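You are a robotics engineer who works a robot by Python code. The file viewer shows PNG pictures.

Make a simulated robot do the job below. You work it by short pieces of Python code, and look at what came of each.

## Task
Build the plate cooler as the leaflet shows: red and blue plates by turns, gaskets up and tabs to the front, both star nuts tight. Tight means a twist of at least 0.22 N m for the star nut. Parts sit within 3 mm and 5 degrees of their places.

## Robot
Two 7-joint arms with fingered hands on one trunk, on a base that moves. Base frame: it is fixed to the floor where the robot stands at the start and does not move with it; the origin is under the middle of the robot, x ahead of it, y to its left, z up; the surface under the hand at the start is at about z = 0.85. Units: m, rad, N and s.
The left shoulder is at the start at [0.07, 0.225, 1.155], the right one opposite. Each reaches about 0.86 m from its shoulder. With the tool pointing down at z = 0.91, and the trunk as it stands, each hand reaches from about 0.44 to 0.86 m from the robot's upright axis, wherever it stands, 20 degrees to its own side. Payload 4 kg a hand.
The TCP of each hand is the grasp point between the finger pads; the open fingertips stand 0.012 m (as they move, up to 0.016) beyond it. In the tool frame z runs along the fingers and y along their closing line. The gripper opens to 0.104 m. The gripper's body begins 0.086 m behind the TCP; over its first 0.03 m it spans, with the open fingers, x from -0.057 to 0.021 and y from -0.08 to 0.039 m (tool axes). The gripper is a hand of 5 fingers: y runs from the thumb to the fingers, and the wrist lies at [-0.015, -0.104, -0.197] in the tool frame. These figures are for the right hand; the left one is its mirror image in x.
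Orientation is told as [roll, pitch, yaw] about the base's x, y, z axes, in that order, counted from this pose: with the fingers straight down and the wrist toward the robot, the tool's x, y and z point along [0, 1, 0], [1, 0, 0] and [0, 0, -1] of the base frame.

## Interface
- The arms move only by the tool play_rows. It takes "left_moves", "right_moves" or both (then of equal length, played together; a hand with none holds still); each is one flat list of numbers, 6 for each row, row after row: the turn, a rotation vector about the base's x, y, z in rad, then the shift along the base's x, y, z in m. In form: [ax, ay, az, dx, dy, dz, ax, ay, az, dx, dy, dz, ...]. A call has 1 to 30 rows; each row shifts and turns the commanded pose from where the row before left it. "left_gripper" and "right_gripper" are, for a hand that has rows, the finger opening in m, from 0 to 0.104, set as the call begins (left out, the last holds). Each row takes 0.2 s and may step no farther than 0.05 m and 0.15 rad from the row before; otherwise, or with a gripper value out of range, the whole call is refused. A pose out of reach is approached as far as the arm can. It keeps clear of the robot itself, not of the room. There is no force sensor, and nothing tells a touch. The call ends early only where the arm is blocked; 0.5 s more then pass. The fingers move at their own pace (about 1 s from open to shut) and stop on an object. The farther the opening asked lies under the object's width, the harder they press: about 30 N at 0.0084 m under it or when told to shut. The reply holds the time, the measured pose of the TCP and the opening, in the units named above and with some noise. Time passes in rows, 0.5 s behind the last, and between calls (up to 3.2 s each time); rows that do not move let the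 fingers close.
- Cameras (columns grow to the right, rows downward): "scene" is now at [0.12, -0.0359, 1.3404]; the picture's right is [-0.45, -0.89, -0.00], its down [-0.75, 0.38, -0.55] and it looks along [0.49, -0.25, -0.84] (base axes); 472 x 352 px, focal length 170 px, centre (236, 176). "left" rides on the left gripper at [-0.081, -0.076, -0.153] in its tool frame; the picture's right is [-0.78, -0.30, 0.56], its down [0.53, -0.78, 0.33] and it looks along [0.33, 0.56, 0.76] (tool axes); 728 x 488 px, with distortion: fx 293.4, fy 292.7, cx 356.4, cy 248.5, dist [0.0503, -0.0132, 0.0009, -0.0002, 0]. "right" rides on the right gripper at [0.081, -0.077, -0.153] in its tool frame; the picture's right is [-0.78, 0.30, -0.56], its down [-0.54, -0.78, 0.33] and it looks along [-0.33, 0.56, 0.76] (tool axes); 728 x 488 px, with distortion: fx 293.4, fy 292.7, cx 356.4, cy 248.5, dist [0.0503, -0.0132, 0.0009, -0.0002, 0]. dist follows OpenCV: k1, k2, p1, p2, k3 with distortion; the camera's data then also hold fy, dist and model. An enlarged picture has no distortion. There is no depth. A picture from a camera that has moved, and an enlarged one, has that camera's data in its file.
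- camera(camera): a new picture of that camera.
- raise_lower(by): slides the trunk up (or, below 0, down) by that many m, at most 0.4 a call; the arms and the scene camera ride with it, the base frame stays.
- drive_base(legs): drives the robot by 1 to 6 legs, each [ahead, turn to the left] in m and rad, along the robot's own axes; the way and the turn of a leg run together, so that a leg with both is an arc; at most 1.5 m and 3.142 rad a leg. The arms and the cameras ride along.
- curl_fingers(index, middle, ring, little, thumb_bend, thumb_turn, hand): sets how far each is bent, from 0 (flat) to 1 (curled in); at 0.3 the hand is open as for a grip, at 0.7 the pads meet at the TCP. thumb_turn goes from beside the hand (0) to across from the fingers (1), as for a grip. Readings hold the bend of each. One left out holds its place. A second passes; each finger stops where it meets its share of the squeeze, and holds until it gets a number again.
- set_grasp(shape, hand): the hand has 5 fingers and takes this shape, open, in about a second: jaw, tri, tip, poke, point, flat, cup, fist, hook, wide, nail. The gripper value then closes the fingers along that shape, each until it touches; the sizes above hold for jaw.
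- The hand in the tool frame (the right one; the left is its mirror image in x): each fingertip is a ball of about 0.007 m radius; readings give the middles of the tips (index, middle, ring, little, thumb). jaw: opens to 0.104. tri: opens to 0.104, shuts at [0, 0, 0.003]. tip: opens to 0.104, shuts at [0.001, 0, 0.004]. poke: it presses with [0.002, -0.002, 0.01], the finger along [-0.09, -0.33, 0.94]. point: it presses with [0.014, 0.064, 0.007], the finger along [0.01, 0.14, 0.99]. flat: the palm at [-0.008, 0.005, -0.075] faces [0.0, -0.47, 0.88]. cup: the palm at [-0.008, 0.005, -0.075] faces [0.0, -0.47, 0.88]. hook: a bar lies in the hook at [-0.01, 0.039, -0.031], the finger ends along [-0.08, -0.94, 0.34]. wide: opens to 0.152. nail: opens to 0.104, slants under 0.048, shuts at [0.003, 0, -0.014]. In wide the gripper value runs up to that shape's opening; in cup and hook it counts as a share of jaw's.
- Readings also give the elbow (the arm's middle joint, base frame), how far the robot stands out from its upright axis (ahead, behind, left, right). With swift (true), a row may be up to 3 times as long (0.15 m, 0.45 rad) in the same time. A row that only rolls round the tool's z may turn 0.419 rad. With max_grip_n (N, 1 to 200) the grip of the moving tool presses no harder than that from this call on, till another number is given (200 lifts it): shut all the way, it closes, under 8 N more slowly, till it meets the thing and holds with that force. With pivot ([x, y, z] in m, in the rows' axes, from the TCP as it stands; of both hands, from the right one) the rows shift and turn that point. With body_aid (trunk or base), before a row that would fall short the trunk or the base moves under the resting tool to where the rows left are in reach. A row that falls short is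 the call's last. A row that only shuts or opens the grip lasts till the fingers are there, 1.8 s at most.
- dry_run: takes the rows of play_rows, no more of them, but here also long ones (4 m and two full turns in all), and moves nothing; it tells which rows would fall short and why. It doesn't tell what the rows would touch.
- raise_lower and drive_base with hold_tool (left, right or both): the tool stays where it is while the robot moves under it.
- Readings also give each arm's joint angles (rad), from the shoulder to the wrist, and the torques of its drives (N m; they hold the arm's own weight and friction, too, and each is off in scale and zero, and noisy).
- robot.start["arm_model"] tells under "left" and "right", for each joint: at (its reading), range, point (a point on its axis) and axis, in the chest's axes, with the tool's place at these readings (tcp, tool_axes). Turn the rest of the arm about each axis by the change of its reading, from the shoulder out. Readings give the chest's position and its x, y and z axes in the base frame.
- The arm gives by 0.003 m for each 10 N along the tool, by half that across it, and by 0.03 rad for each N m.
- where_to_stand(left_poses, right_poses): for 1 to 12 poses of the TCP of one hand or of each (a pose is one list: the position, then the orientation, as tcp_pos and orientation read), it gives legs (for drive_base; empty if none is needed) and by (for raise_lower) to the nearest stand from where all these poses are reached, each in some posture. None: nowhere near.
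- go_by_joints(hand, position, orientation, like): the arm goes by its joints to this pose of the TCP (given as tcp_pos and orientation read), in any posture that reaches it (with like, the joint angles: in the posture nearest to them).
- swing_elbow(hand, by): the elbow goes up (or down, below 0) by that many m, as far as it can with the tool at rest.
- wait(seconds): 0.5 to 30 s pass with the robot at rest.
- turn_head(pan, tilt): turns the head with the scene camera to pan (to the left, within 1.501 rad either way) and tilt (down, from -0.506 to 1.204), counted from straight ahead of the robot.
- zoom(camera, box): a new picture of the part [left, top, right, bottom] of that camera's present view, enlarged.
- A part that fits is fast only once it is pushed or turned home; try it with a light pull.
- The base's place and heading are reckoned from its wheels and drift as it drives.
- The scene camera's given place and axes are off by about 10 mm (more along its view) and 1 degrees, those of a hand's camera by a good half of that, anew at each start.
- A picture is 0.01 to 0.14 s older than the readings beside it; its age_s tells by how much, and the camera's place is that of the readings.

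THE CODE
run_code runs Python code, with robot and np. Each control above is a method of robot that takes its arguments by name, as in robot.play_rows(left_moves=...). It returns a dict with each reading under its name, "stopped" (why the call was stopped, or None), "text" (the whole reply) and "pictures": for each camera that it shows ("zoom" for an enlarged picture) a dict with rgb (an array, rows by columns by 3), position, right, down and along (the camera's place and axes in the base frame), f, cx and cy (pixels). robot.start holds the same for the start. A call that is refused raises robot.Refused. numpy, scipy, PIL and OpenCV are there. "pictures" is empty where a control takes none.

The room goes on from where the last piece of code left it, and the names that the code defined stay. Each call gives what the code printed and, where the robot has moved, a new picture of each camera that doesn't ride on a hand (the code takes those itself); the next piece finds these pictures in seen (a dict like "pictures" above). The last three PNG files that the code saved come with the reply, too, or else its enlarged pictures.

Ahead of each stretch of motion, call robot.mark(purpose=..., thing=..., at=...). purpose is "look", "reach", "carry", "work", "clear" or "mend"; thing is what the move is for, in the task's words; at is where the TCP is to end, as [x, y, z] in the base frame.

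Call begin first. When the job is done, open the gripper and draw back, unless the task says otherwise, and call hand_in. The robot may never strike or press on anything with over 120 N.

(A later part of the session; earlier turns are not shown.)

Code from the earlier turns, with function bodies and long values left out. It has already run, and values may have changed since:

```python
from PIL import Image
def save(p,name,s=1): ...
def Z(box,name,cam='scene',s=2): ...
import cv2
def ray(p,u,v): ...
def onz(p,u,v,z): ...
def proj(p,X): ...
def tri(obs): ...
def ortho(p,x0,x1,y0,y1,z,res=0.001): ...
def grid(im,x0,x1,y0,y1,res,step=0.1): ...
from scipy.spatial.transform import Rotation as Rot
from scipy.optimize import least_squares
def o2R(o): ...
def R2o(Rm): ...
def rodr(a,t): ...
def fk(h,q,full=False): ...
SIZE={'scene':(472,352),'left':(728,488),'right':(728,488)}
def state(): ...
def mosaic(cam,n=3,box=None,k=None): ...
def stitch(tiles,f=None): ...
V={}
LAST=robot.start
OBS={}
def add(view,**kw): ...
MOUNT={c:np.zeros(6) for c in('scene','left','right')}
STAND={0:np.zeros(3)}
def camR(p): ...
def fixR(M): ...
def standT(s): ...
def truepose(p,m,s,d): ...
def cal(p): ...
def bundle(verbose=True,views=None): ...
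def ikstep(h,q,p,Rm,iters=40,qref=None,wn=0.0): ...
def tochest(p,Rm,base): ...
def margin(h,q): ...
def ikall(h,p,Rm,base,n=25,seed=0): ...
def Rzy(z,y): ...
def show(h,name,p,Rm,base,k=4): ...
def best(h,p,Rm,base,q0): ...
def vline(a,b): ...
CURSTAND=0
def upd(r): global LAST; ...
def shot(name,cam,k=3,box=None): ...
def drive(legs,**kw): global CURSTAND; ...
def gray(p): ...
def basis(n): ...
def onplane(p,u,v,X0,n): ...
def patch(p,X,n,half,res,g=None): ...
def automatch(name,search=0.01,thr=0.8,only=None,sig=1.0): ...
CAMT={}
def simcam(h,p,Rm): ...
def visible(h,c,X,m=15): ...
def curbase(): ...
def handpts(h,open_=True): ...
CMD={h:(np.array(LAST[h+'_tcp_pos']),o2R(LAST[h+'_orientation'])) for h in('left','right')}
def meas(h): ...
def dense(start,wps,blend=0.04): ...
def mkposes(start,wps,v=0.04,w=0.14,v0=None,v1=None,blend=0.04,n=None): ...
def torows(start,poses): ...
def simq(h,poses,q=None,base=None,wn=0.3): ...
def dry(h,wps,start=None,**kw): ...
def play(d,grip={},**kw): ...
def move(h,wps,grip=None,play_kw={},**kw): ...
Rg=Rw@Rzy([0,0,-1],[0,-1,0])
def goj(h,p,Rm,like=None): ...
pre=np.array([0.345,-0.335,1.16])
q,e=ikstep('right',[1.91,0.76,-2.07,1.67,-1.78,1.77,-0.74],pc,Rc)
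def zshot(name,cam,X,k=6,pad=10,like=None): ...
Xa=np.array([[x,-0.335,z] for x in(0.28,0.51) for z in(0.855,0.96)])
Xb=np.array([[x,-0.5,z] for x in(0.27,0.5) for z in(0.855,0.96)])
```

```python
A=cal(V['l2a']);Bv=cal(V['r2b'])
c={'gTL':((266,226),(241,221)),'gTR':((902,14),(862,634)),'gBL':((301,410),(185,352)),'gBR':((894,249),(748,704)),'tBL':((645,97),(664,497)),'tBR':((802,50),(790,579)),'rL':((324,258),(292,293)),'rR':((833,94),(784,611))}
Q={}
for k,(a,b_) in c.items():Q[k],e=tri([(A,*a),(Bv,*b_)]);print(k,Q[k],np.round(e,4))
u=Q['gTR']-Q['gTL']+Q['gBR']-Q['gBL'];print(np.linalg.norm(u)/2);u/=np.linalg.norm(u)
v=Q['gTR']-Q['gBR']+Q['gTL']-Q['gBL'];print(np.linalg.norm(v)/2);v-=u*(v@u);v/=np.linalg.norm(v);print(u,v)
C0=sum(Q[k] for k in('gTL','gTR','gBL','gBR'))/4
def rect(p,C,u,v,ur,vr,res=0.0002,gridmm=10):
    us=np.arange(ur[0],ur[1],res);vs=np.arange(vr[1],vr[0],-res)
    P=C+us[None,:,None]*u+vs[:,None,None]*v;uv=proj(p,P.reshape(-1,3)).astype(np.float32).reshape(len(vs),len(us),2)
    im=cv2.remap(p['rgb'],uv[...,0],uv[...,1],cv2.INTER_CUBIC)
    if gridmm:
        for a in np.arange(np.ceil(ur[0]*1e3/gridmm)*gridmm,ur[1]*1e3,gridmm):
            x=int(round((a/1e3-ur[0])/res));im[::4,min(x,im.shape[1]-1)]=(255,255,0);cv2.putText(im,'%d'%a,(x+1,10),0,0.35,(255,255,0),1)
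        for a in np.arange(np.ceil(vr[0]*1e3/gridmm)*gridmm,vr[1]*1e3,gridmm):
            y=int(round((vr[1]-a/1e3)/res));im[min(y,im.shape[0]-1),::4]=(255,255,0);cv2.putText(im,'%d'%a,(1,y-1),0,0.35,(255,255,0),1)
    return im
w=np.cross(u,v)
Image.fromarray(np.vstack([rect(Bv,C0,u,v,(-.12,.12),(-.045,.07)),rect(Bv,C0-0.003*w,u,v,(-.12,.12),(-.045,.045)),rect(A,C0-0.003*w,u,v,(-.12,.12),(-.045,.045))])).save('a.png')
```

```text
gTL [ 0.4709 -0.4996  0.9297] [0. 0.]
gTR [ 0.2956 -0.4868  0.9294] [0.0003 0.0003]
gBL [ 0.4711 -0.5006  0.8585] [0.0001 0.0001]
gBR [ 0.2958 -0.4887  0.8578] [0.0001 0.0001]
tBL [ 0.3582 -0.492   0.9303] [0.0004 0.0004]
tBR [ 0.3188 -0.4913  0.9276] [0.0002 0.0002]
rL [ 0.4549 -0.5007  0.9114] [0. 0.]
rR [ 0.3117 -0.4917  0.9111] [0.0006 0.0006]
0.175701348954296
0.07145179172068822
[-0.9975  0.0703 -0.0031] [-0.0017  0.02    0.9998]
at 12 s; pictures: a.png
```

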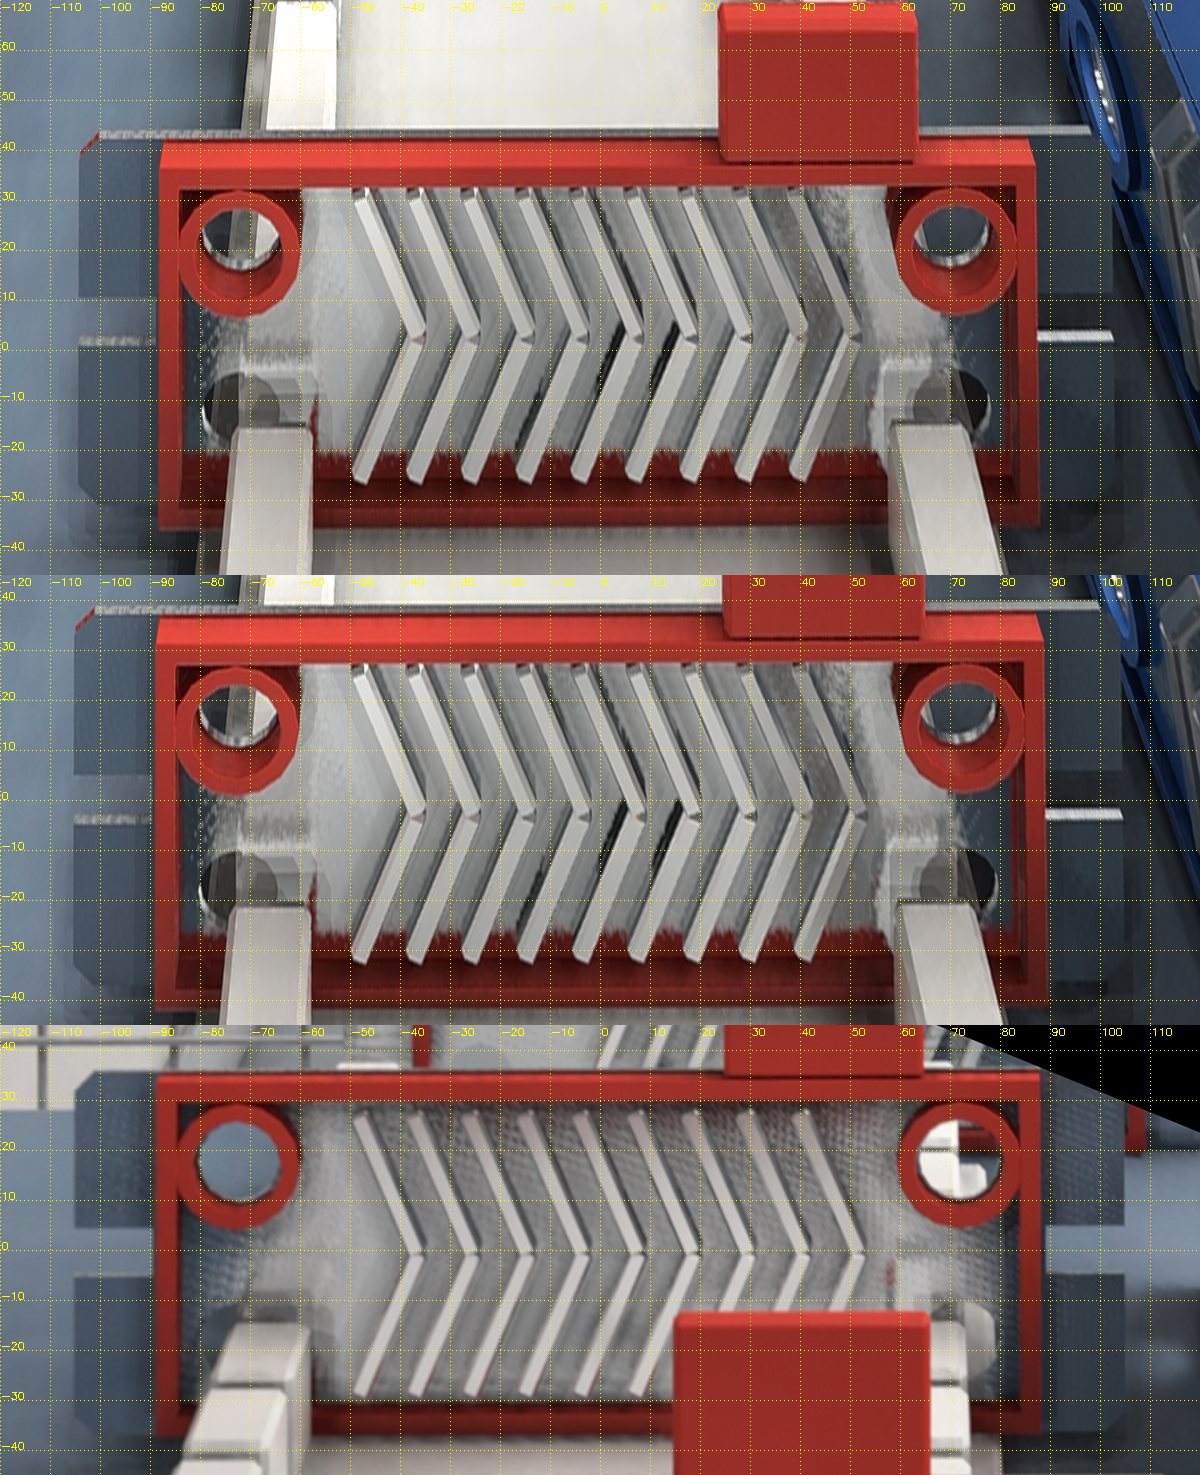

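```python
DIM=dict(gu=0.088,gv=0.0355,gw=0.004,h=0.0045,s=0.001,tu0=0.024,tu1=0.064,tv1=0.064,tw0=0.0,tw1=0.0045,ro=0.0125,ri=0.008)
def prisms(col,D=None):
    D=D or DIM;gu,gv,gw,h,s=D['gu'],D['gv'],D['gw'],D['h'],D['s'];sg=1 if col=='red' else -1
    rc=lambda a,b,c,d:np.array([[a,c],[b,c],[b,d],[a,d]])
    out=[(rc(-gu,gu,gv-gw,gv),s,h),(rc(-gu,gu,-gv,-gv+gw),s,h),(rc(-gu,-gu+gw,-gv,gv),s,h),(rc(gu-gw,gu,-gv,gv),s,h),(rc(sg*D['tu0'],sg*D['tu1'],0.036,D['tv1']),D['tw0'],D['tw1'])]
    return out
def ringsegs(col,D):
    sg=1 if col=='red' else -1;out=[];a=np.linspace(0,2*np.pi,17)
    for cu in(-0.072,0.072):
        for i in range(16):
            P=[[cu+r*np.cos(t),sg*0.018+r*np.sin(t)] for r,t in((D['ri'],a[i]),(D['ro'],a[i]),(D['ro'],a[i+1]),(D['ri'],a[i+1]))];out.append((np.array(P),D['s'],D['h']))
    return out
def edgesamples(col,D=None):
    D=D or DIM;gu,gv,gw,h,s=D['gu'],D['gv'],D['gw'],D['h'],D['s'];sg=1 if col=='red' else -1;P=[];Tn=[]
    def seg(a,b,n):
        a=np.array(a,float);b=np.array(b,float)
        for t in (np.arange(n)+0.5)/n*0.92+0.04:P.append(a+t*(b-a));Tn.append((b-a)/np.linalg.norm(b-a))
    for w in(s,h):
        for v in(-gv,gv):seg([-gu,v,w],[gu,v,w],50)
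        for u in(-gu,gu):seg([u,-gv,w],[u,gv,w],30)
    for w in(h,):
        for v in(-gv+gw,gv-gw):seg([-gu+gw,v,w],[gu-gw,v,w],36)
        for u in(-gu+gw,gu-gw):seg([u,-gv+gw,w],[u,gv-gw,w],20)
        for cu in(-0.072,0.072):
            for r in(D['ro'],D['ri']):
                for t in np.arange(16)/16*2*np.pi+0.1:P.append(np.array([cu+r*np.cos(t),sg*0.018+r*np.sin(t),w]));Tn.append(np.array([-np.sin(t),np.cos(t),0]))
    for w in(D['tw0'],D['tw1']):
        seg([sg*(D['tu0']+.002),D['tv1'],w],[sg*(D['tu1']-.002),D['tv1'],w],16)
        for u in(D['tu0'],D['tu1']):seg([sg*u,0.038,w],[sg*u,D['tv1']-.002,w],12)
    return np.array(P),np.array(Tn)
SHEET=np.array([[-.105,-.032],[-.101,-.036],[.101,-.036],[.105,-.032],[.105,-.005],[.089,-.005],[.089,.005],[.105,.005],[.105,.032],[.101,.036],[-.101,.036],[-.105,.032],[-.105,.005],[-.089,.005],[-.089,-.005],[-.105,-.005]])
def colorness(p,col):
    key='c_'+col
    if key not in p:
        a=cv2.GaussianBlur(p['rgb'].astype(np.float32),(0,0),0.7);sm=a.sum(2)+40
        p[key]=(a[...,0]-0.5*(a[...,1]+a[...,2]))/sm if col=='red' else (a[...,2]-a[...,0])/sm
    return p[key]
def rendermask(p,col,Tp):
    Rm,t=Tp;m=np.zeros(p['rgb'].shape[:2],np.uint8)
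    for poly,w0,w1 in prisms(col)+ringsegs(col,DIM):
        P=np.vstack([np.c_[poly,np.full(len(poly),w)] for w in(w0,w1)])@Rm.T+t
        if ((P-p['position'])@p['along']).min()<0.02:continue
        cv2.fillConvexPoly(m,cv2.convexHull(np.round(proj(p,P)*16).astype(np.int32)),1,8,4)
    if (Rm.T@(p['position']-t))[2]<0:
        cv2.fillPoly(m,[np.round(proj(p,np.c_[SHEET,np.zeros(len(SHEET))]@Rm.T+t)*16).astype(np.int32)],0,8,4)
    return m
def findedges(p,col,Tp,search,thr=0.09):
    Rm,t=Tp;P,Tn=edgesamples(col);W=P@Rm.T+t;uv=proj(p,W);tv=proj(p,W+1e-4*Tn@Rm.T)-uv;tv/=np.linalg.norm(tv,axis=1)[:,None]+1e-12;n=np.c_[-tv[:,1],tv[:,0]]
    m=rendermask(p,col,Tp);H,Wd=m.shape;dep=(W-p['position'])@p['along']
    ok=(uv[:,0]>10)&(uv[:,0]<Wd-10)&(uv[:,1]>10)&(uv[:,1]<H-10)&(dep>0.03)
    if not ok.any():return np.zeros(0,int),np.zeros((0,2)),np.zeros((0,2))
    smp=lambda im,q,f=cv2.INTER_LINEAR:cv2.remap(im,q[...,0].astype(np.float32),q[...,1].astype(np.float32),f,borderMode=cv2.BORDER_REPLICATE)
    ms=smp(m,uv[:,None]+np.array([-1.8,1.8])[None,:,None]*n[:,None],cv2.INTER_NEAREST).astype(int)
    ok&=ms[:,0]!=ms[:,1];n=n*np.where(ms[:,0]==1,1,-1)[:,None]
    spx=max(3,search*p['f']/np.median(dep[ok])) if ok.any() else 3;ss=np.arange(-np.ceil(spx)-2,np.ceil(spx)+2.01,0.5)
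    pr=smp(colorness(p,col),uv[:,None]+ss[None,:,None]*n[:,None]);g=pr[:,:-8]-pr[:,8:];sm=ss[4:-4]
    j=(g*(1-0.3*(sm/spx)**2)).argmax(1);i=np.arange(len(j));ok&=(g[i,j]>thr)&(j>0)&(j<len(sm)-1)
    d1=np.maximum(pr[:,:-1]-pr[:,1:],0)**2;sh=(ss[1:]+ss[:-1])/2;wt=d1*(np.abs(sh[None]-sm[j][:,None])<=2.6);off=(wt*sh).sum(1)/(wt.sum(1)+1e-12)
    idx=np.where(ok)[0];return idx,uv[idx]+off[idx,None]*n[idx],n[idx]
def applyd(Tp,x):return Rot.from_rotvec(x[3:6]).as_matrix()@Tp[0],Tp[1]+x[:3]
def fitplate(views,col,Tp,searches=(0.008,0.005,0.003,0.0015,0.001),prior=(0.02,0.2),verbose=True,T0=None):
    for v in views:colorness(V[v],col)
    ps=[cal(V[v]) for v in views];P,_=edgesamples(col);T0=T0 or Tp
    for s in searches:
        E=[findedges(p,col,Tp,s) for p in ps]
        def res(x):
            Rm,t=applyd(Tp,x);r=[((proj(p,P[i]@Rm.T+t)-q)*n).sum(1)*np.linalg.norm(t-p['position'])/p['f']/max(0.00015,s/8) for p,(i,q,n) in zip(ps,E) if len(i)]
            return np.concatenate(r+[(t-T0[1])/prior[0],Rot.from_matrix(Rm@T0[0].T).as_rotvec()/prior[1]])
        o=least_squares(res,np.zeros(6),loss='cauchy',x_scale=[1e-3]*3+[1e-2]*3,diff_step=None);Tp=applyd(Tp,o.x)
    r=o.fun[:-6]*max(0.00015,s/8)*1e3
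    if verbose:print('fit',col,'n',[len(e[0]) for e in E],'med mm %.2f'%np.median(np.abs(r)),'inl',int((np.abs(r)<0.4).sum()),'c',Tp[1],'u',Tp[0][:,0],'v',Tp[0][:,1])
    return Tp
def overlay(view,col,Tp,pad=40,extra=None,maxw=1000):
    p=cal(V[view]);im=p['rgb'].copy();Rm,t=Tp
    m=rendermask(p,col,Tp);e=m-cv2.erode(m,np.ones((3,3),np.uint8));im[e>0]=(255,255,0)
    S_=proj(p,np.c_[SHEET,np.full(len(SHEET),DIM['s'])]@Rm.T+t);cv2.polylines(im,[np.round(S_*16).astype(np.int32)],True,(0,255,0),1,cv2.LINE_AA,4)
    allp=np.vstack([S_,proj(p,edgesamples(col)[0]@Rm.T+t)])
    for ln in (extra or []):
        q=proj(p,ln);cv2.polylines(im,[np.round(q*16).astype(np.int32)],False,(255,0,255),1,cv2.LINE_AA,4)
    a=np.maximum(allp.min(0)-pad,0).astype(int);b=(allp.max(0)+pad).astype(int);im=im[a[1]:b[1],a[0]:b[0]]
    s=maxw/max(im.shape[:2])
    return cv2.resize(im,None,fx=s,fy=s,interpolation=cv2.INTER_AREA) if s<1 else im
def sheet(ims,name,W=1600):
    rows=[];cur=[];w=0
    for im in ims:
        if cur and w+im.shape[1]>W:rows.append(cur);cur=[];w=0
        cur.append(im);w+=im.shape[1]
    rows.append(cur);Wm=max(sum(i.shape[1] for i in r) for r in rows);out=np.zeros((sum(max(i.shape[0] for i in r) for r in rows),Wm,3),np.uint8);y=0
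    for r in rows:
        x=0
        for i in r:out[y:y+i.shape[0],x:x+i.shape[1]]=i;x+=i.shape[1]
        y+=max(i.shape[0] for i in r)
    Image.fromarray(out).save(name)
def standing(view,uvL,uvR,z=0.925):
    p=cal(V[view]);a=onz(p,*uvL,z);b=onz(p,*uvR,z);u=b-a;u/=np.linalg.norm(u);v=np.array([0,0,1.]);w=np.cross(u,v)
    return np.stack([u,v,w],1),(a+b)/2-0.0355*v-0.0045*w
PL={'Ra':standing('s0',(1152,675),(1322,893),0.93),'Rb':standing('s0',(1371,606),(1567,800),0.93),'Rc':standing('s0',(1590,586),(1801,768)),'Rd':standing('s0',(1173,581),(1398,517)),
'Re':standing('s0',(318,639),(612,560)),'Bd':standing('s0',(375,523),(638,466)),'Be':standing('s0',(130,832),(130,620)),
'Ba':standing('r2',(807,1140),(770,1440)),'Bb':standing('r2',(1038,710),(915,1002)),'Bc':standing('r0',(333,296),(529,143))}
pa=onz(cal(V['l1']),1131,918,0.925);pb=onz(cal(V['l1']),765,1189,0.925);print(np.linalg.norm(pa-pb));PL['Ba']=standing('l1',(1131,918),(765,1189))
VW={'Ra':['s0','s1','l1','r2','l2a'],'Rb':['s0','s1','l1','r2b','l2a'],'Rc':['s0','s1','r0','r2','l2'],'Rd':['s0','s1','r0','r1','l1','r2'],'Re':['s0','s1','l0','r0'],'Bd':['s0','s1','l0','r0'],'Be':['s0','s1'],'Ba':['r2','l2','s0','r1','l1'],'Bb':['r2','l2','s0','r1'],'Bc':['r0','l0','s0','l2']}
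colof=lambda k:'red' if k[0]=='R' else 'blue'
for k in PL:
    print(k,end=' ');PL[k]=fitplate(VW[k],colof(k),PL[k],searches=(0.005,0.003,0.002,0.001))
sheet([overlay('l2a','red',PL['Ra']),overlay('r2','red',PL['Ra']),overlay('r2b','red',PL['Rb']),overlay('r2','blue',PL['Ba']),overlay('r2','blue',PL['Bb'])],'a.png')
```

```text
0.1743388952502063
Ra fit red n [228, 217, 280, 232, 270] med mm 0.44 inl 579 c [ 0.394  -0.3374  0.8933] u [-0.9979  0.0651 -0.0074] v [-0.0059  0.0228  0.9997]
Rb fit red n [227, 227, 209, 211, 258] med mm 0.33 inl 676 c [ 0.3831 -0.4991  0.894 ] u [-0.9979  0.0652 -0.0061] v [-0.0048  0.0194  0.9998]
Rc fit red n [239, 242, 254, 283, 285] med mm 0.32 inl 755 c [ 0.3421 -0.6463  0.8879] u [-0.9978  0.0653 -0.0081] v [-0.0069  0.0187  0.9998]
Rd fit red n [244, 253, 277, 340, 224, 209] med mm 0.20 inl 1058 c [ 0.5535 -0.4944  0.8879] u [-0.072  -0.9974  0.0054] v [-0.0132  0.0064  0.9999]
Re fit red n [355, 361, 202, 127] med mm 0.36 inl 547 c [0.7422 0.0048 0.8877] u [ 0.0006 -0.9999 -0.0107] v [-0.0279 -0.0107  0.9996]
Bd fit blue n [310, 310, 242, 124] med mm 0.41 inl 484 c [ 0.8433 -0.0444  0.8864] u [-0.0734 -0.9973  0.0041] v [-0.0175  0.0054  0.9998]
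Be fit blue n [220, 219] med mm 0.19 inl 284 c [0.7248 0.2031 0.883 ] u [ 0.9978 -0.065   0.015 ] v [-0.0156 -0.0085  0.9998]
Ba fit blue n [154, 200, 124, 77, 80] med mm 0.51 inl 277 c [ 0.2687 -0.2184  0.8864] u [0.0543 0.9985 0.0033] v [ 0.0181 -0.0043  0.9998]
Bb fit blue n [222, 243, 123, 127] med mm 0.50 inl 315 c [ 0.2541 -0.4588  0.8868] u [0.0719 0.9972 0.0193] v [ 0.0153 -0.0205  0.9997]
Bc fit blue n [210, 353, 131, 48] med mm 0.31 inl 430 c [ 0.6969 -0.1417  0.8869] u [ 0.9979  0.0646 -0.0017] v [ 0.0019 -0.0035  1.    ]
at 12 s; pictures: a.png
```

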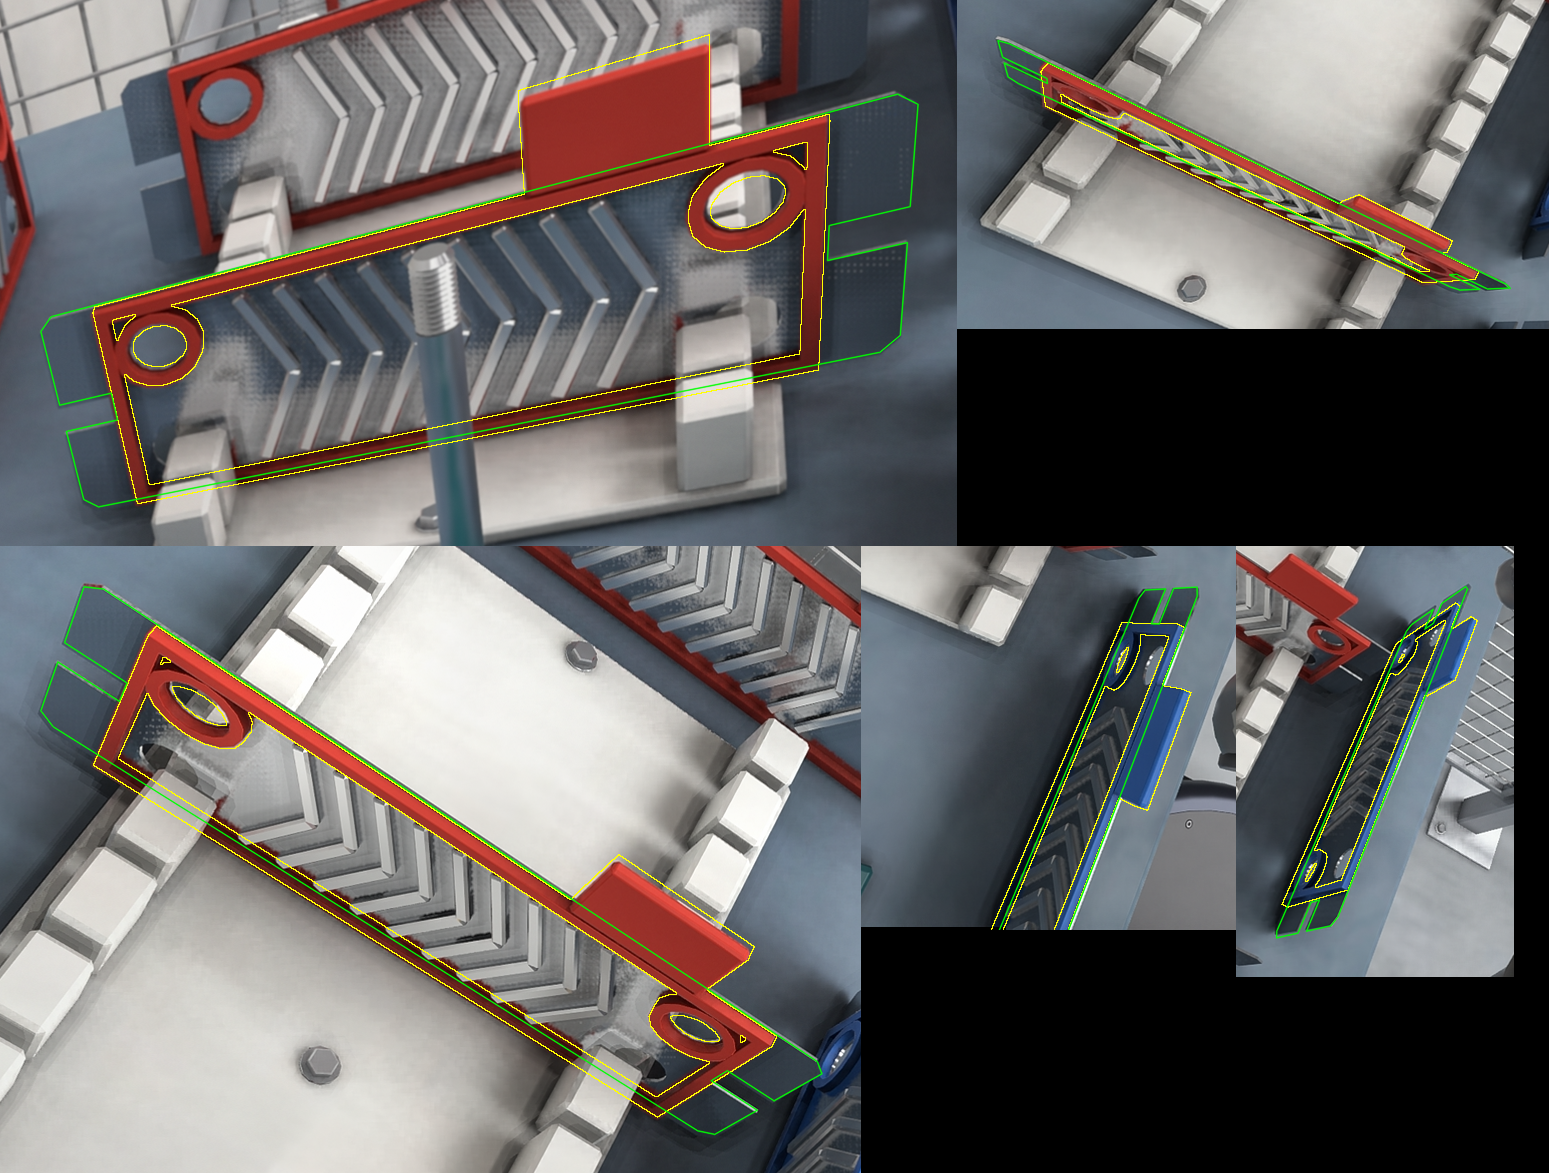

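```python
def fitdims(sets,keys,searches=(0.003,0.002,0.001,0.001)):
    for s in searches:
        E=[[(p,findedges(p,col,Tp,s)) for p in [cal(V[v]) for v in vs]] for vs,col,Tp in sets]
        def res(x):
            D=dict(DIM);D.update({k:DIM[k]+x[i] for i,k in enumerate(keys)});r=[];Pc={c:edgesamples(c,D)[0] for c in('red','blue')}
            for j,(vs,col,Tp) in enumerate(sets):
                Rm,t=applyd(Tp,x[len(keys)+6*j:][:6])
                r+=[((proj(p,Pc[col][i]@Rm.T+t)-q)*n).sum(1)*np.linalg.norm(t-p['position'])/p['f']/max(0.00015,s/8) for p,(i,q,n) in E[j] if len(i)]
            return np.concatenate(r+[x[:len(keys)]/0.001])
        o=least_squares(res,np.zeros(len(keys)+6*len(sets)),loss='cauchy',x_scale=1e-3)
        for i,k in enumerate(keys):DIM[k]+=o.x[i]
        sets=[(vs,col,applyd(Tp,o.x[len(keys)+6*j:][:6])) for j,(vs,col,Tp) in enumerate(sets)]
        print({k:round(v*1e3,2) for k,v in DIM.items()},np.median(np.abs(o.fun))*max(0.00015,s/8)*1e3)
    return [s_[2] for s_ in sets]
DIM['tv1']=0.0615
ks=['Ra','Rb','Rc','Rd']
out=fitdims([(VW[k],'red',PL[k]) for k in ks],['gu','gv','gw','h','tv1','tu0','tu1','tw0','tw1','ro','ri'])
for k,T_ in zip(ks,out):PL[k]=T_;print(k,T_[1],T_[0][:,0],T_[0][:,1])
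sheet([overlay('l2a','red',PL['Ra']),overlay('r2b','red',PL['Rb'])],'a.png')
```

```text
{'gu': np.float64(88.4), 'gv': np.float64(35.22), 'gw': np.float64(4.46), 'h': np.float64(4.02), 's': 1.0, 'tu0': np.float64(25.27), 'tu1': np.float64(64.46), 'tv1': np.float64(61.56), 'tw0': np.float64(0.9), 'tw1': np.float64(3.28), 'ro': np.float64(12.34), 'ri': np.float64(8.85)} 0.1796240751990535
{'gu': np.float64(88.4), 'gv': np.float64(35.21), 'gw': np.float64(4.48), 'h': np.float64(3.98), 's': 1.0, 'tu0': np.float64(25.26), 'tu1': np.float64(64.42), 'tv1': np.float64(61.55), 'tw0': np.float64(0.93), 'tw1': np.float64(3.28), 'ro': np.float64(12.37), 'ri': np.float64(8.8)} 0.17187869730468847
{'gu': np.float64(88.39), 'gv': np.float64(35.17), 'gw': np.float64(4.46), 'h': np.float64(3.99), 's': 1.0, 'tu0': np.float64(25.25), 'tu1': np.float64(64.34), 'tv1': np.float64(61.46), 'tw0': np.float64(0.88), 'tw1': np.float64(3.25), 'ro': np.float64(12.37), 'ri': np.float64(8.78)} 0.16400586212731963
{'gu': np.float64(88.39), 'gv': np.float64(35.17), 'gw': np.float64(4.46), 'h': np.float64(3.99), 's': 1.0, 'tu0': np.float64(25.24), 'tu1': np.float64(64.34), 'tv1': np.float64(61.46), 'tw0': np.float64(0.89), 'tw1': np.float64(3.25), 'ro': np.float64(12.37), 'ri': np.float64(8.78)} 0.1629812627254271
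Ra [ 0.3945 -0.337   0.8935] [-0.9978  0.067  -0.0015] [-0.001   0.0068  1.    ]
Rb [ 0.3832 -0.4989  0.8939] [-0.9978  0.0668 -0.002 ] [-0.0016  0.0066  1.    ]
Rc [ 0.3421 -0.6459  0.888 ] [-0.9976  0.0692 -0.0032] [-0.0031  0.0016  1.    ]
Rd [ 0.5533 -0.4946  0.8878] [-0.0694 -0.9976  0.002 ] [0.0001 0.002  1.    ]
at 12 s; pictures: a.png
```

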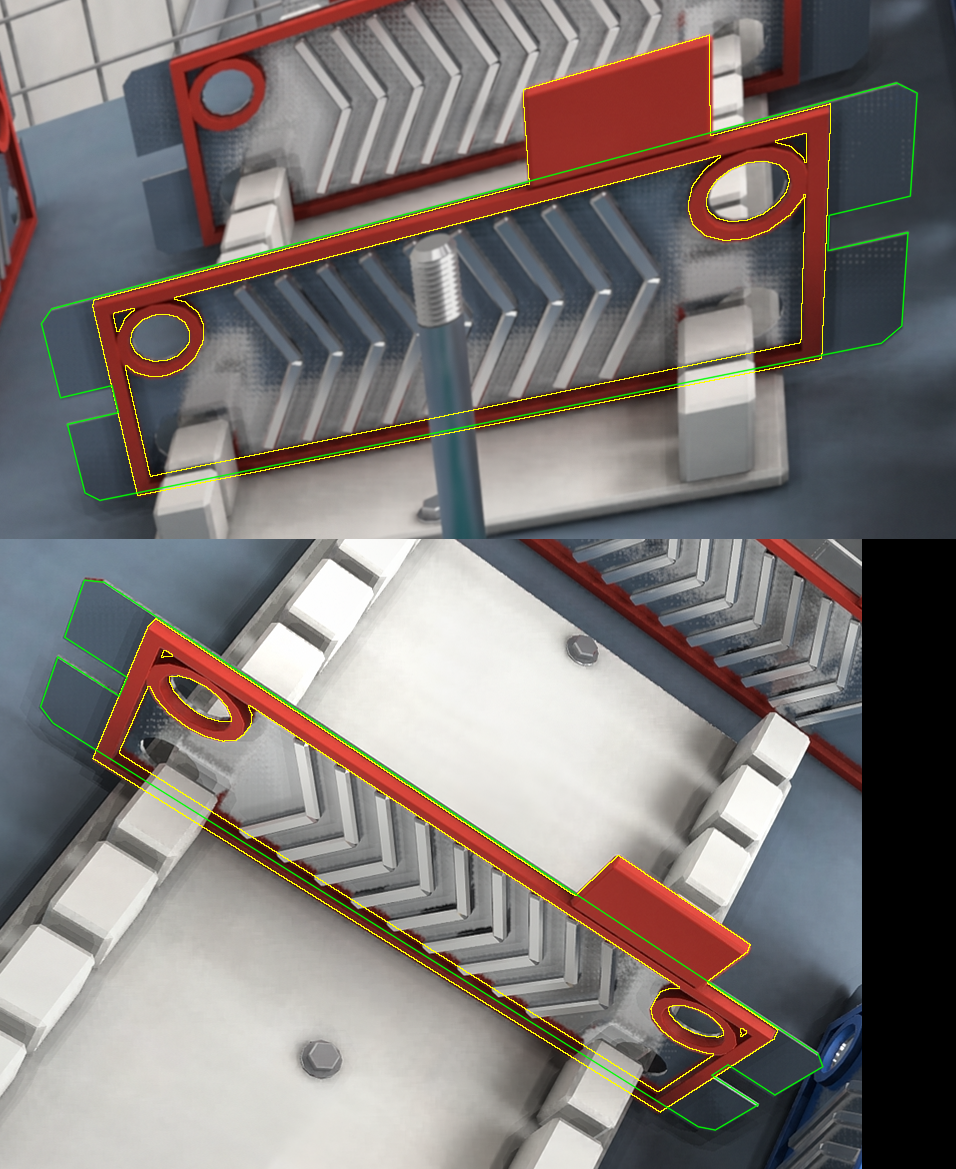

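```python
DIM={k:float(v) for k,v in DIM.items()}
def w2o(p,Rm):
    Rs,ts=standT(STAND[CURSTAND]);return Rs.T@(np.array(p)-ts),Rs.T@Rm
def o2w(p,Rm,stand=None):
    Rs,ts=standT(STAND[CURSTAND if stand is None else stand]);return Rs@np.array(p)+ts,Rs@Rm
def grasp_pose(Tp,col,h='right',vT=0.053,du=0.001,up=0.0,alpha=0.0,back=False):
    Rm,t=Tp;u,v,w=Rm.T;sg=1 if col=='red' else -1
    y=w if back else -w
    Rt=Rzy(-v,y);Rt=Rt@Rot.from_rotvec([0,alpha,0]).as_matrix()
    sx=-1 if h=='right' else 1
    return t+u*sg*0.045+Rt[:,0]*sx*du+v*(vT+up)+w*0.002,Rt
for vn in('r0','r1','r2','l0','l1','l2'):
    p=V[vn];h=p['cam'];Rt=o2R(p['st'][h+'_orientation']);print(vn,Rt.T@(p['position']-p['st'][h+'_tcp_pos']),Rot.from_matrix(Rt.T@fixR(camR(p))@CAMT[h][0].T).as_rotvec())
g=w2o(*grasp_pose(PL['Ra'],'red',up=0.04));print(g[0],R2o(g[1]))
move('right',[g],grip=0.034)
print(LAST['right_fingertips'])
Xa=np.array([[x,-0.335,z] for x in(0.28,0.51) for z in(0.855,1.03)])
shot('r3','right',3,[0,100,480,488]);zshot('l3','left',Xa,like='l2');zshot('s3','scene',Xa,like='s1')
for n in('r3','l3','s3'): save(V[n],n+'.png')
```

```text
r0 [ 0.083  -0.0763 -0.1505] [-0.001  0.     0.001]
r1 [ 0.0831 -0.0748 -0.1547] [-0.002  -0.0013  0.0029]
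r2 [ 0.0807 -0.0783 -0.1507] [-0.0004  0.0009  0.0039]
l0 [-0.0839 -0.0757 -0.1528] [ 0.001  0.    -0.002]
l1 [-0.0832 -0.0745 -0.1537] [-0.0015  0.0002 -0.0021]
l2 [-0.0802 -0.0756 -0.1525] [ 0.0019 -0.0006 -0.0023]
[ 0.3512 -0.3321  0.9864] [ 0.0015 -0.0067 -1.6383]
right rows 7 p [ 0.352  -0.3312  0.9867] err [0.8 0.9 0.3] [ 0.003 -0.005  0.001] gap 0.0328 q [1.95, 0.396, -2.176, 1.539, -1.63, 1.634, -0.719]
["right joints allow a turn about the tool's z of: [4.189, -1.92]"]
[[0.0054, 0.0241, 0.0036], [-0.0112, 0.0234, 0.0041], [-0.0273, 0.0247, -0.0002], [-0.0422, 0.027, -0.0126], [0.0002, -0.0232, 0.0027]]
at 14 s; pictures: scene, r3.png, l3.png, s3.png
```

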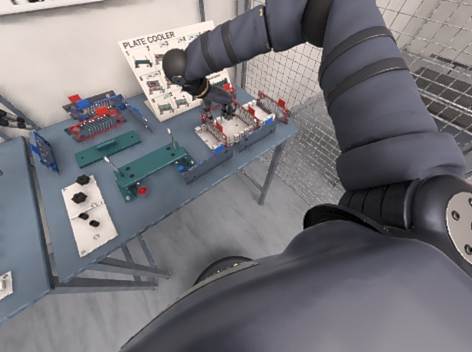

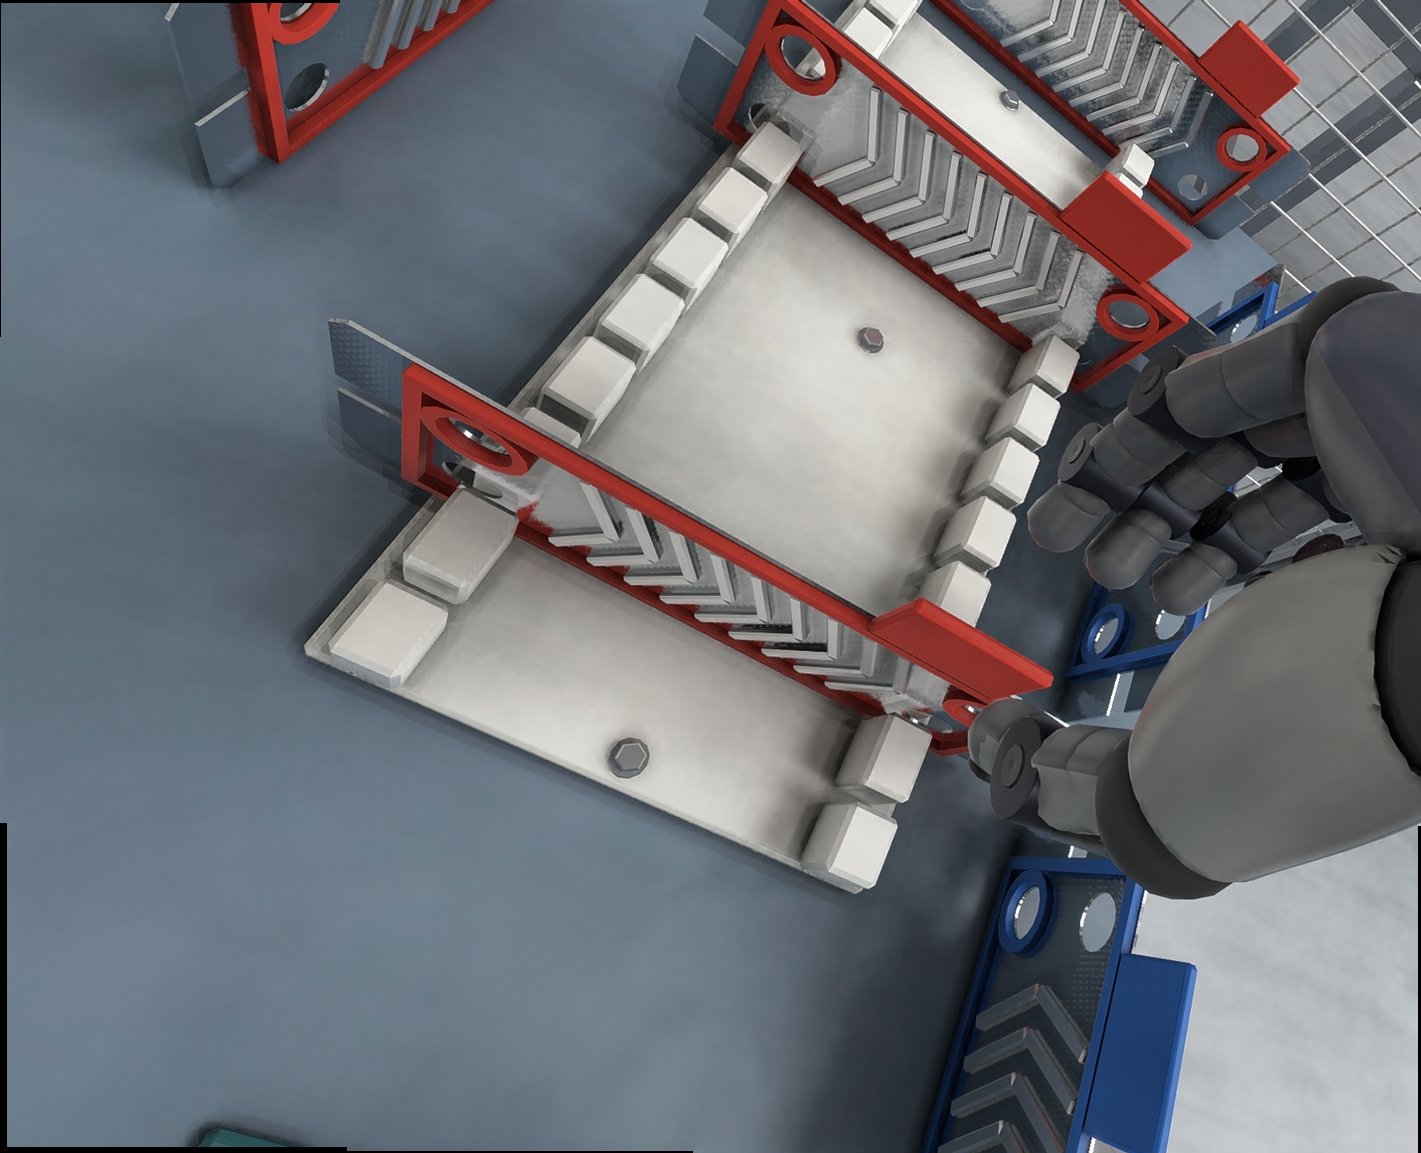

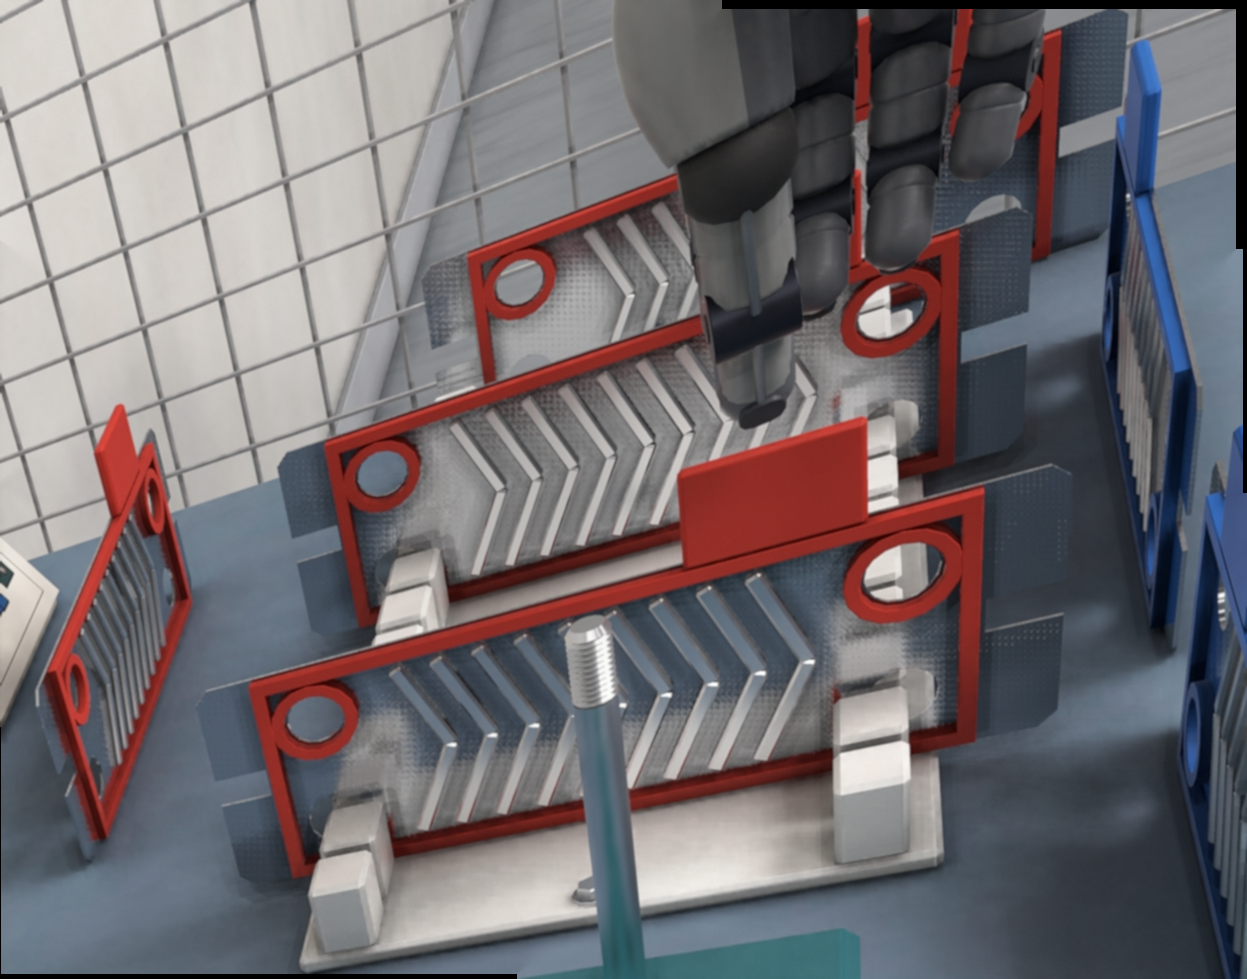

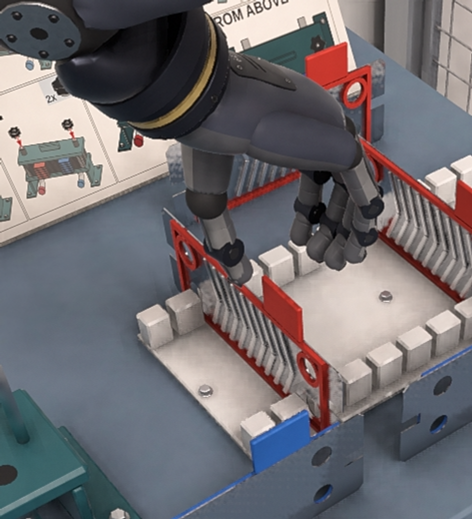

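```python
add('r3',rk1=(629,757),rk2=(871,339),rk3=(1010,98))
bundle(False)
print({c:np.round(m,4) for c,m in MOUNT.items()},V['r3']['d'])
def toolw(view):
    """tool pose in the world from a hand camera's reported pose"""
    p=V[view];h=p['cam'];Rc,t=truepose(p,np.zeros(6),STAND[p['stand']],p['d']);Rt=Rc@CAMT[h][0].T;return t-Rt@CAMT[h][1],Rt
def tipsov(view,tool,tips,half=160,r=0.007):
    p=cal(V[view]);im=p['rgb'].copy();W=np.array(tips)@tool[1].T+tool[0];uv=proj(p,W)
    for X,q in zip(W,uv):
        d=X-p['position'];d/=np.linalg.norm(d);a,b_=basis(d);t=np.linspace(0,6.283,40);c=proj(p,X+r*np.cos(t)[:,None]*a+r*np.sin(t)[:,None]*b_)
        cv2.polylines(im,[np.round(c*16).astype(np.int32)],True,(0,255,0),1,cv2.LINE_AA,4)
    c=uv.mean(0).astype(int);return im[max(0,c[1]-half):c[1]+half,max(0,c[0]-half):c[0]+half]
V['l3']['d']=V['l2']['d'].copy();V['s3']['d']=V['s1']['d'].copy();V['l2a']['d']=V['l2']['d'].copy();V['r2b']['d']=V['r2']['d'].copy()
tl=toolw('r3');print(tl[0],o2w(*CMD['right'])[0],R2o(tl[1]))
sheet([cv2.resize(tipsov(v,tl,LAST['right_fingertips'],hf),(660,660)) for v,hf in(('r3',220),('l3',220),('s3',110))],'a.png',2000)
T3=fitplate(['r3'],'red',PL['Ra'],searches=(0.003,0.002,0.001));print(PL['Ra'][1])
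print('tab in tool',tl[1].T@(T3[1]+T3[0]@[0.045,0.053,0.002]-tl[0]))
```

```text
{'scene': array([-0.0059,  0.0112, -0.0083, -0.0013,  0.0294,  0.0037]), 'left': array([-0.0075,  0.0024,  0.0107,  0.0093, -0.0121,  0.0047]), 'right': array([-0.0024, -0.0035,  0.0015, -0.0025,  0.0036, -0.0079])} [ 0.0001 -0.0001  0.0002 -0.0002  0.0004  0.0004]
[ 0.3498 -0.3306  0.9854] [ 0.3489 -0.3312  0.9864] [ 0.0053 -0.0038 -1.6384]
fit red n [191] med mm 0.04 inl 167 c [ 0.395  -0.3367  0.8944] u [-0.9979  0.0653  0.0005] v [ 0.0004 -0.0014  1.    ]
[ 0.3945 -0.337   0.8935]
tab in tool [0.0003 0.001  0.038 ]
at 14 s; pictures: a.png
```

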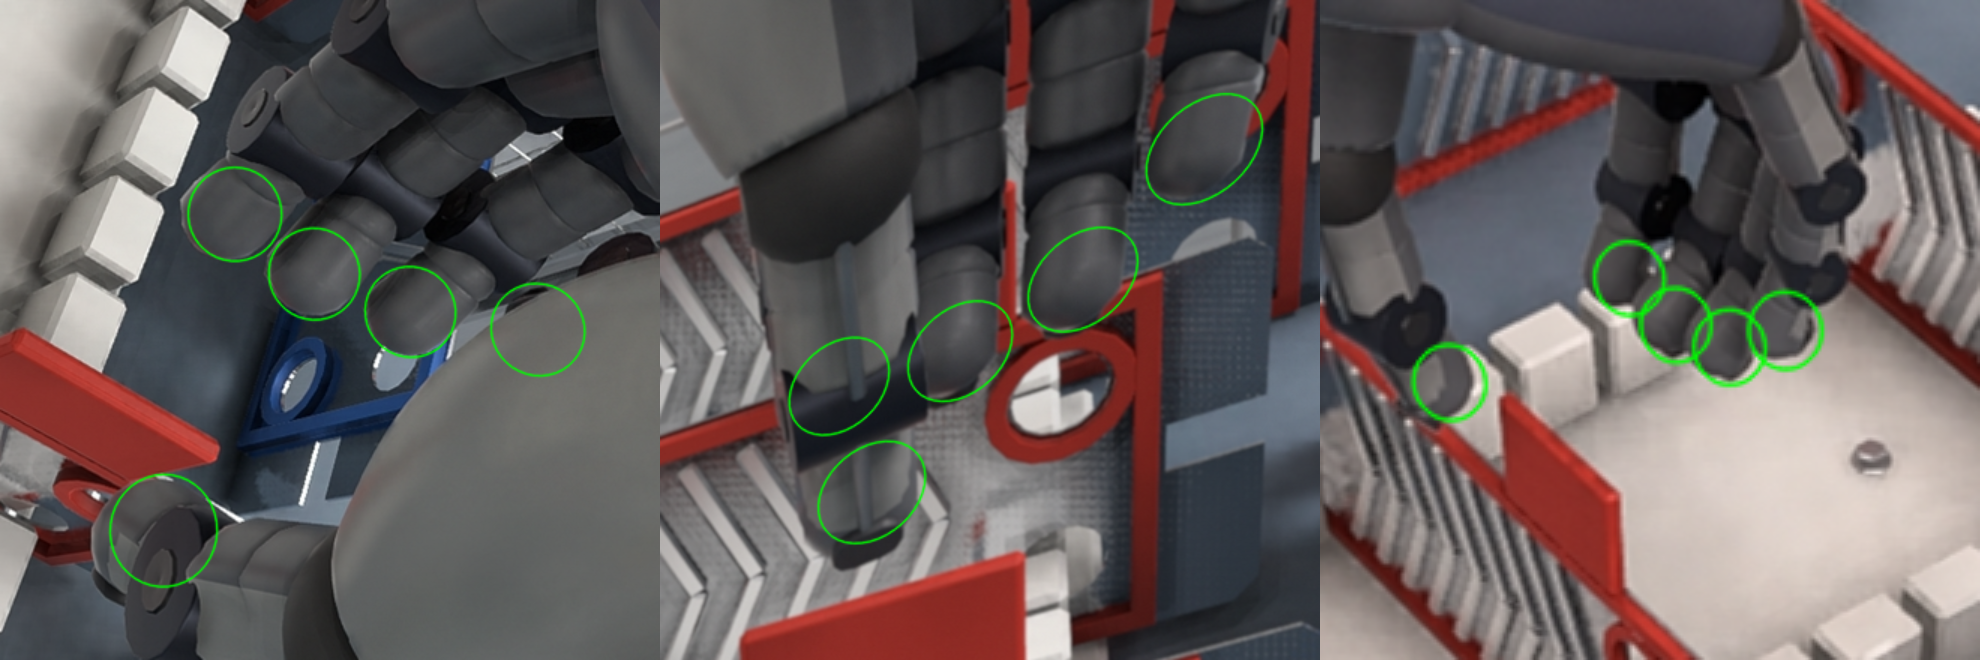

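```python
def grip(h,g,**kw):
    r=play({h:[CMD[h]]},{h:g},**kw);print('tips',r[h+'_fingertips'],'bend',r[h+'_bend']);return r
def rel(h,d,rot=(0,0,0)):
    return CMD[h][0]+np.array(d,float),Rot.from_rotvec(rot).as_matrix()@CMD[h][1]
move('right',[rel('right',[0,-0.0005,-0.0385])],v=0.02)
grip('right',0.0)
def inhand(name,col,T0,h='right',searches=(0.006,0.004,0.002,0.001,0.0006),k=3):
    box=[0,60,480,488] if h=='right' else [248,60,728,488]
    shot(name,h,k,box);tl=toolw(name)
    Tw=(tl[1]@T0[0],tl[0]+tl[1]@T0[1]);Tw=fitplate([name],col,Tw,searches=searches)
    Tt=(tl[1].T@Tw[0],tl[1].T@(Tw[1]-tl[0]))
    print('TCP in plate',-Tt[0].T@Tt[1]*1e3,'rot',np.round(np.degrees(Rot.from_matrix(Tt[0]@NOM.T).as_rotvec()),2))
    return Tt,Tw
NOM=np.array([[-1,0,0],[0,0,-1],[0,-1,0.]]).T   # plate axes in the tool frame
def nominal(col): return NOM,-NOM@np.array([0.046 if col=='red' else -0.044,0.053,0.002])
Tt,Tw=inhand('r4','red',nominal('red'))
sheet([overlay('r4','red',Tw,120,maxw=1200)],'a.png')
```

```text
right rows 3 p [ 0.3523 -0.3328  0.9485] err [ 1.1 -0.2  0.6] [ 0.002 -0.004  0.   ] gap 0.0331 q [1.892, 0.375, -2.217, 1.527, -1.656, 1.573, -0.679]
["right joints allow a turn about the tool's z of: [4.189, -1.745]"]
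right rows 1 p [ 0.3521 -0.3329  0.9484] err [ 0.9 -0.3  0.5] [ 0.002 -0.004  0.   ] gap 0.0 q [1.894, 0.377, -2.217, 1.529, -1.656, 1.573, -0.679]
["right joints allow a turn about the tool's z of: [4.189, -1.745]"]
tips [[0.0069, 0.0063, 0.0055], [-0.0111, 0.0077, 0.0038], [-0.0268, 0.0007, 0.0008], [-0.0432, 0.0019, -0.0122], [0.0009, -0.0072, 0.0018]] bend [0.69, 0.7, 0.71, 0.72, 0.7, 1.0]
fit red n [180] med mm 0.03 inl 177 c [ 0.3958 -0.3352  0.8959] u [-0.9978  0.0656  0.0023] v [0.0042 0.0283 0.9996]
TCP in plate [45.7002 53.6013  0.3021] rot [-1.39 -0.35 -0.14]
at 17 s; pictures: scene, a.png
```

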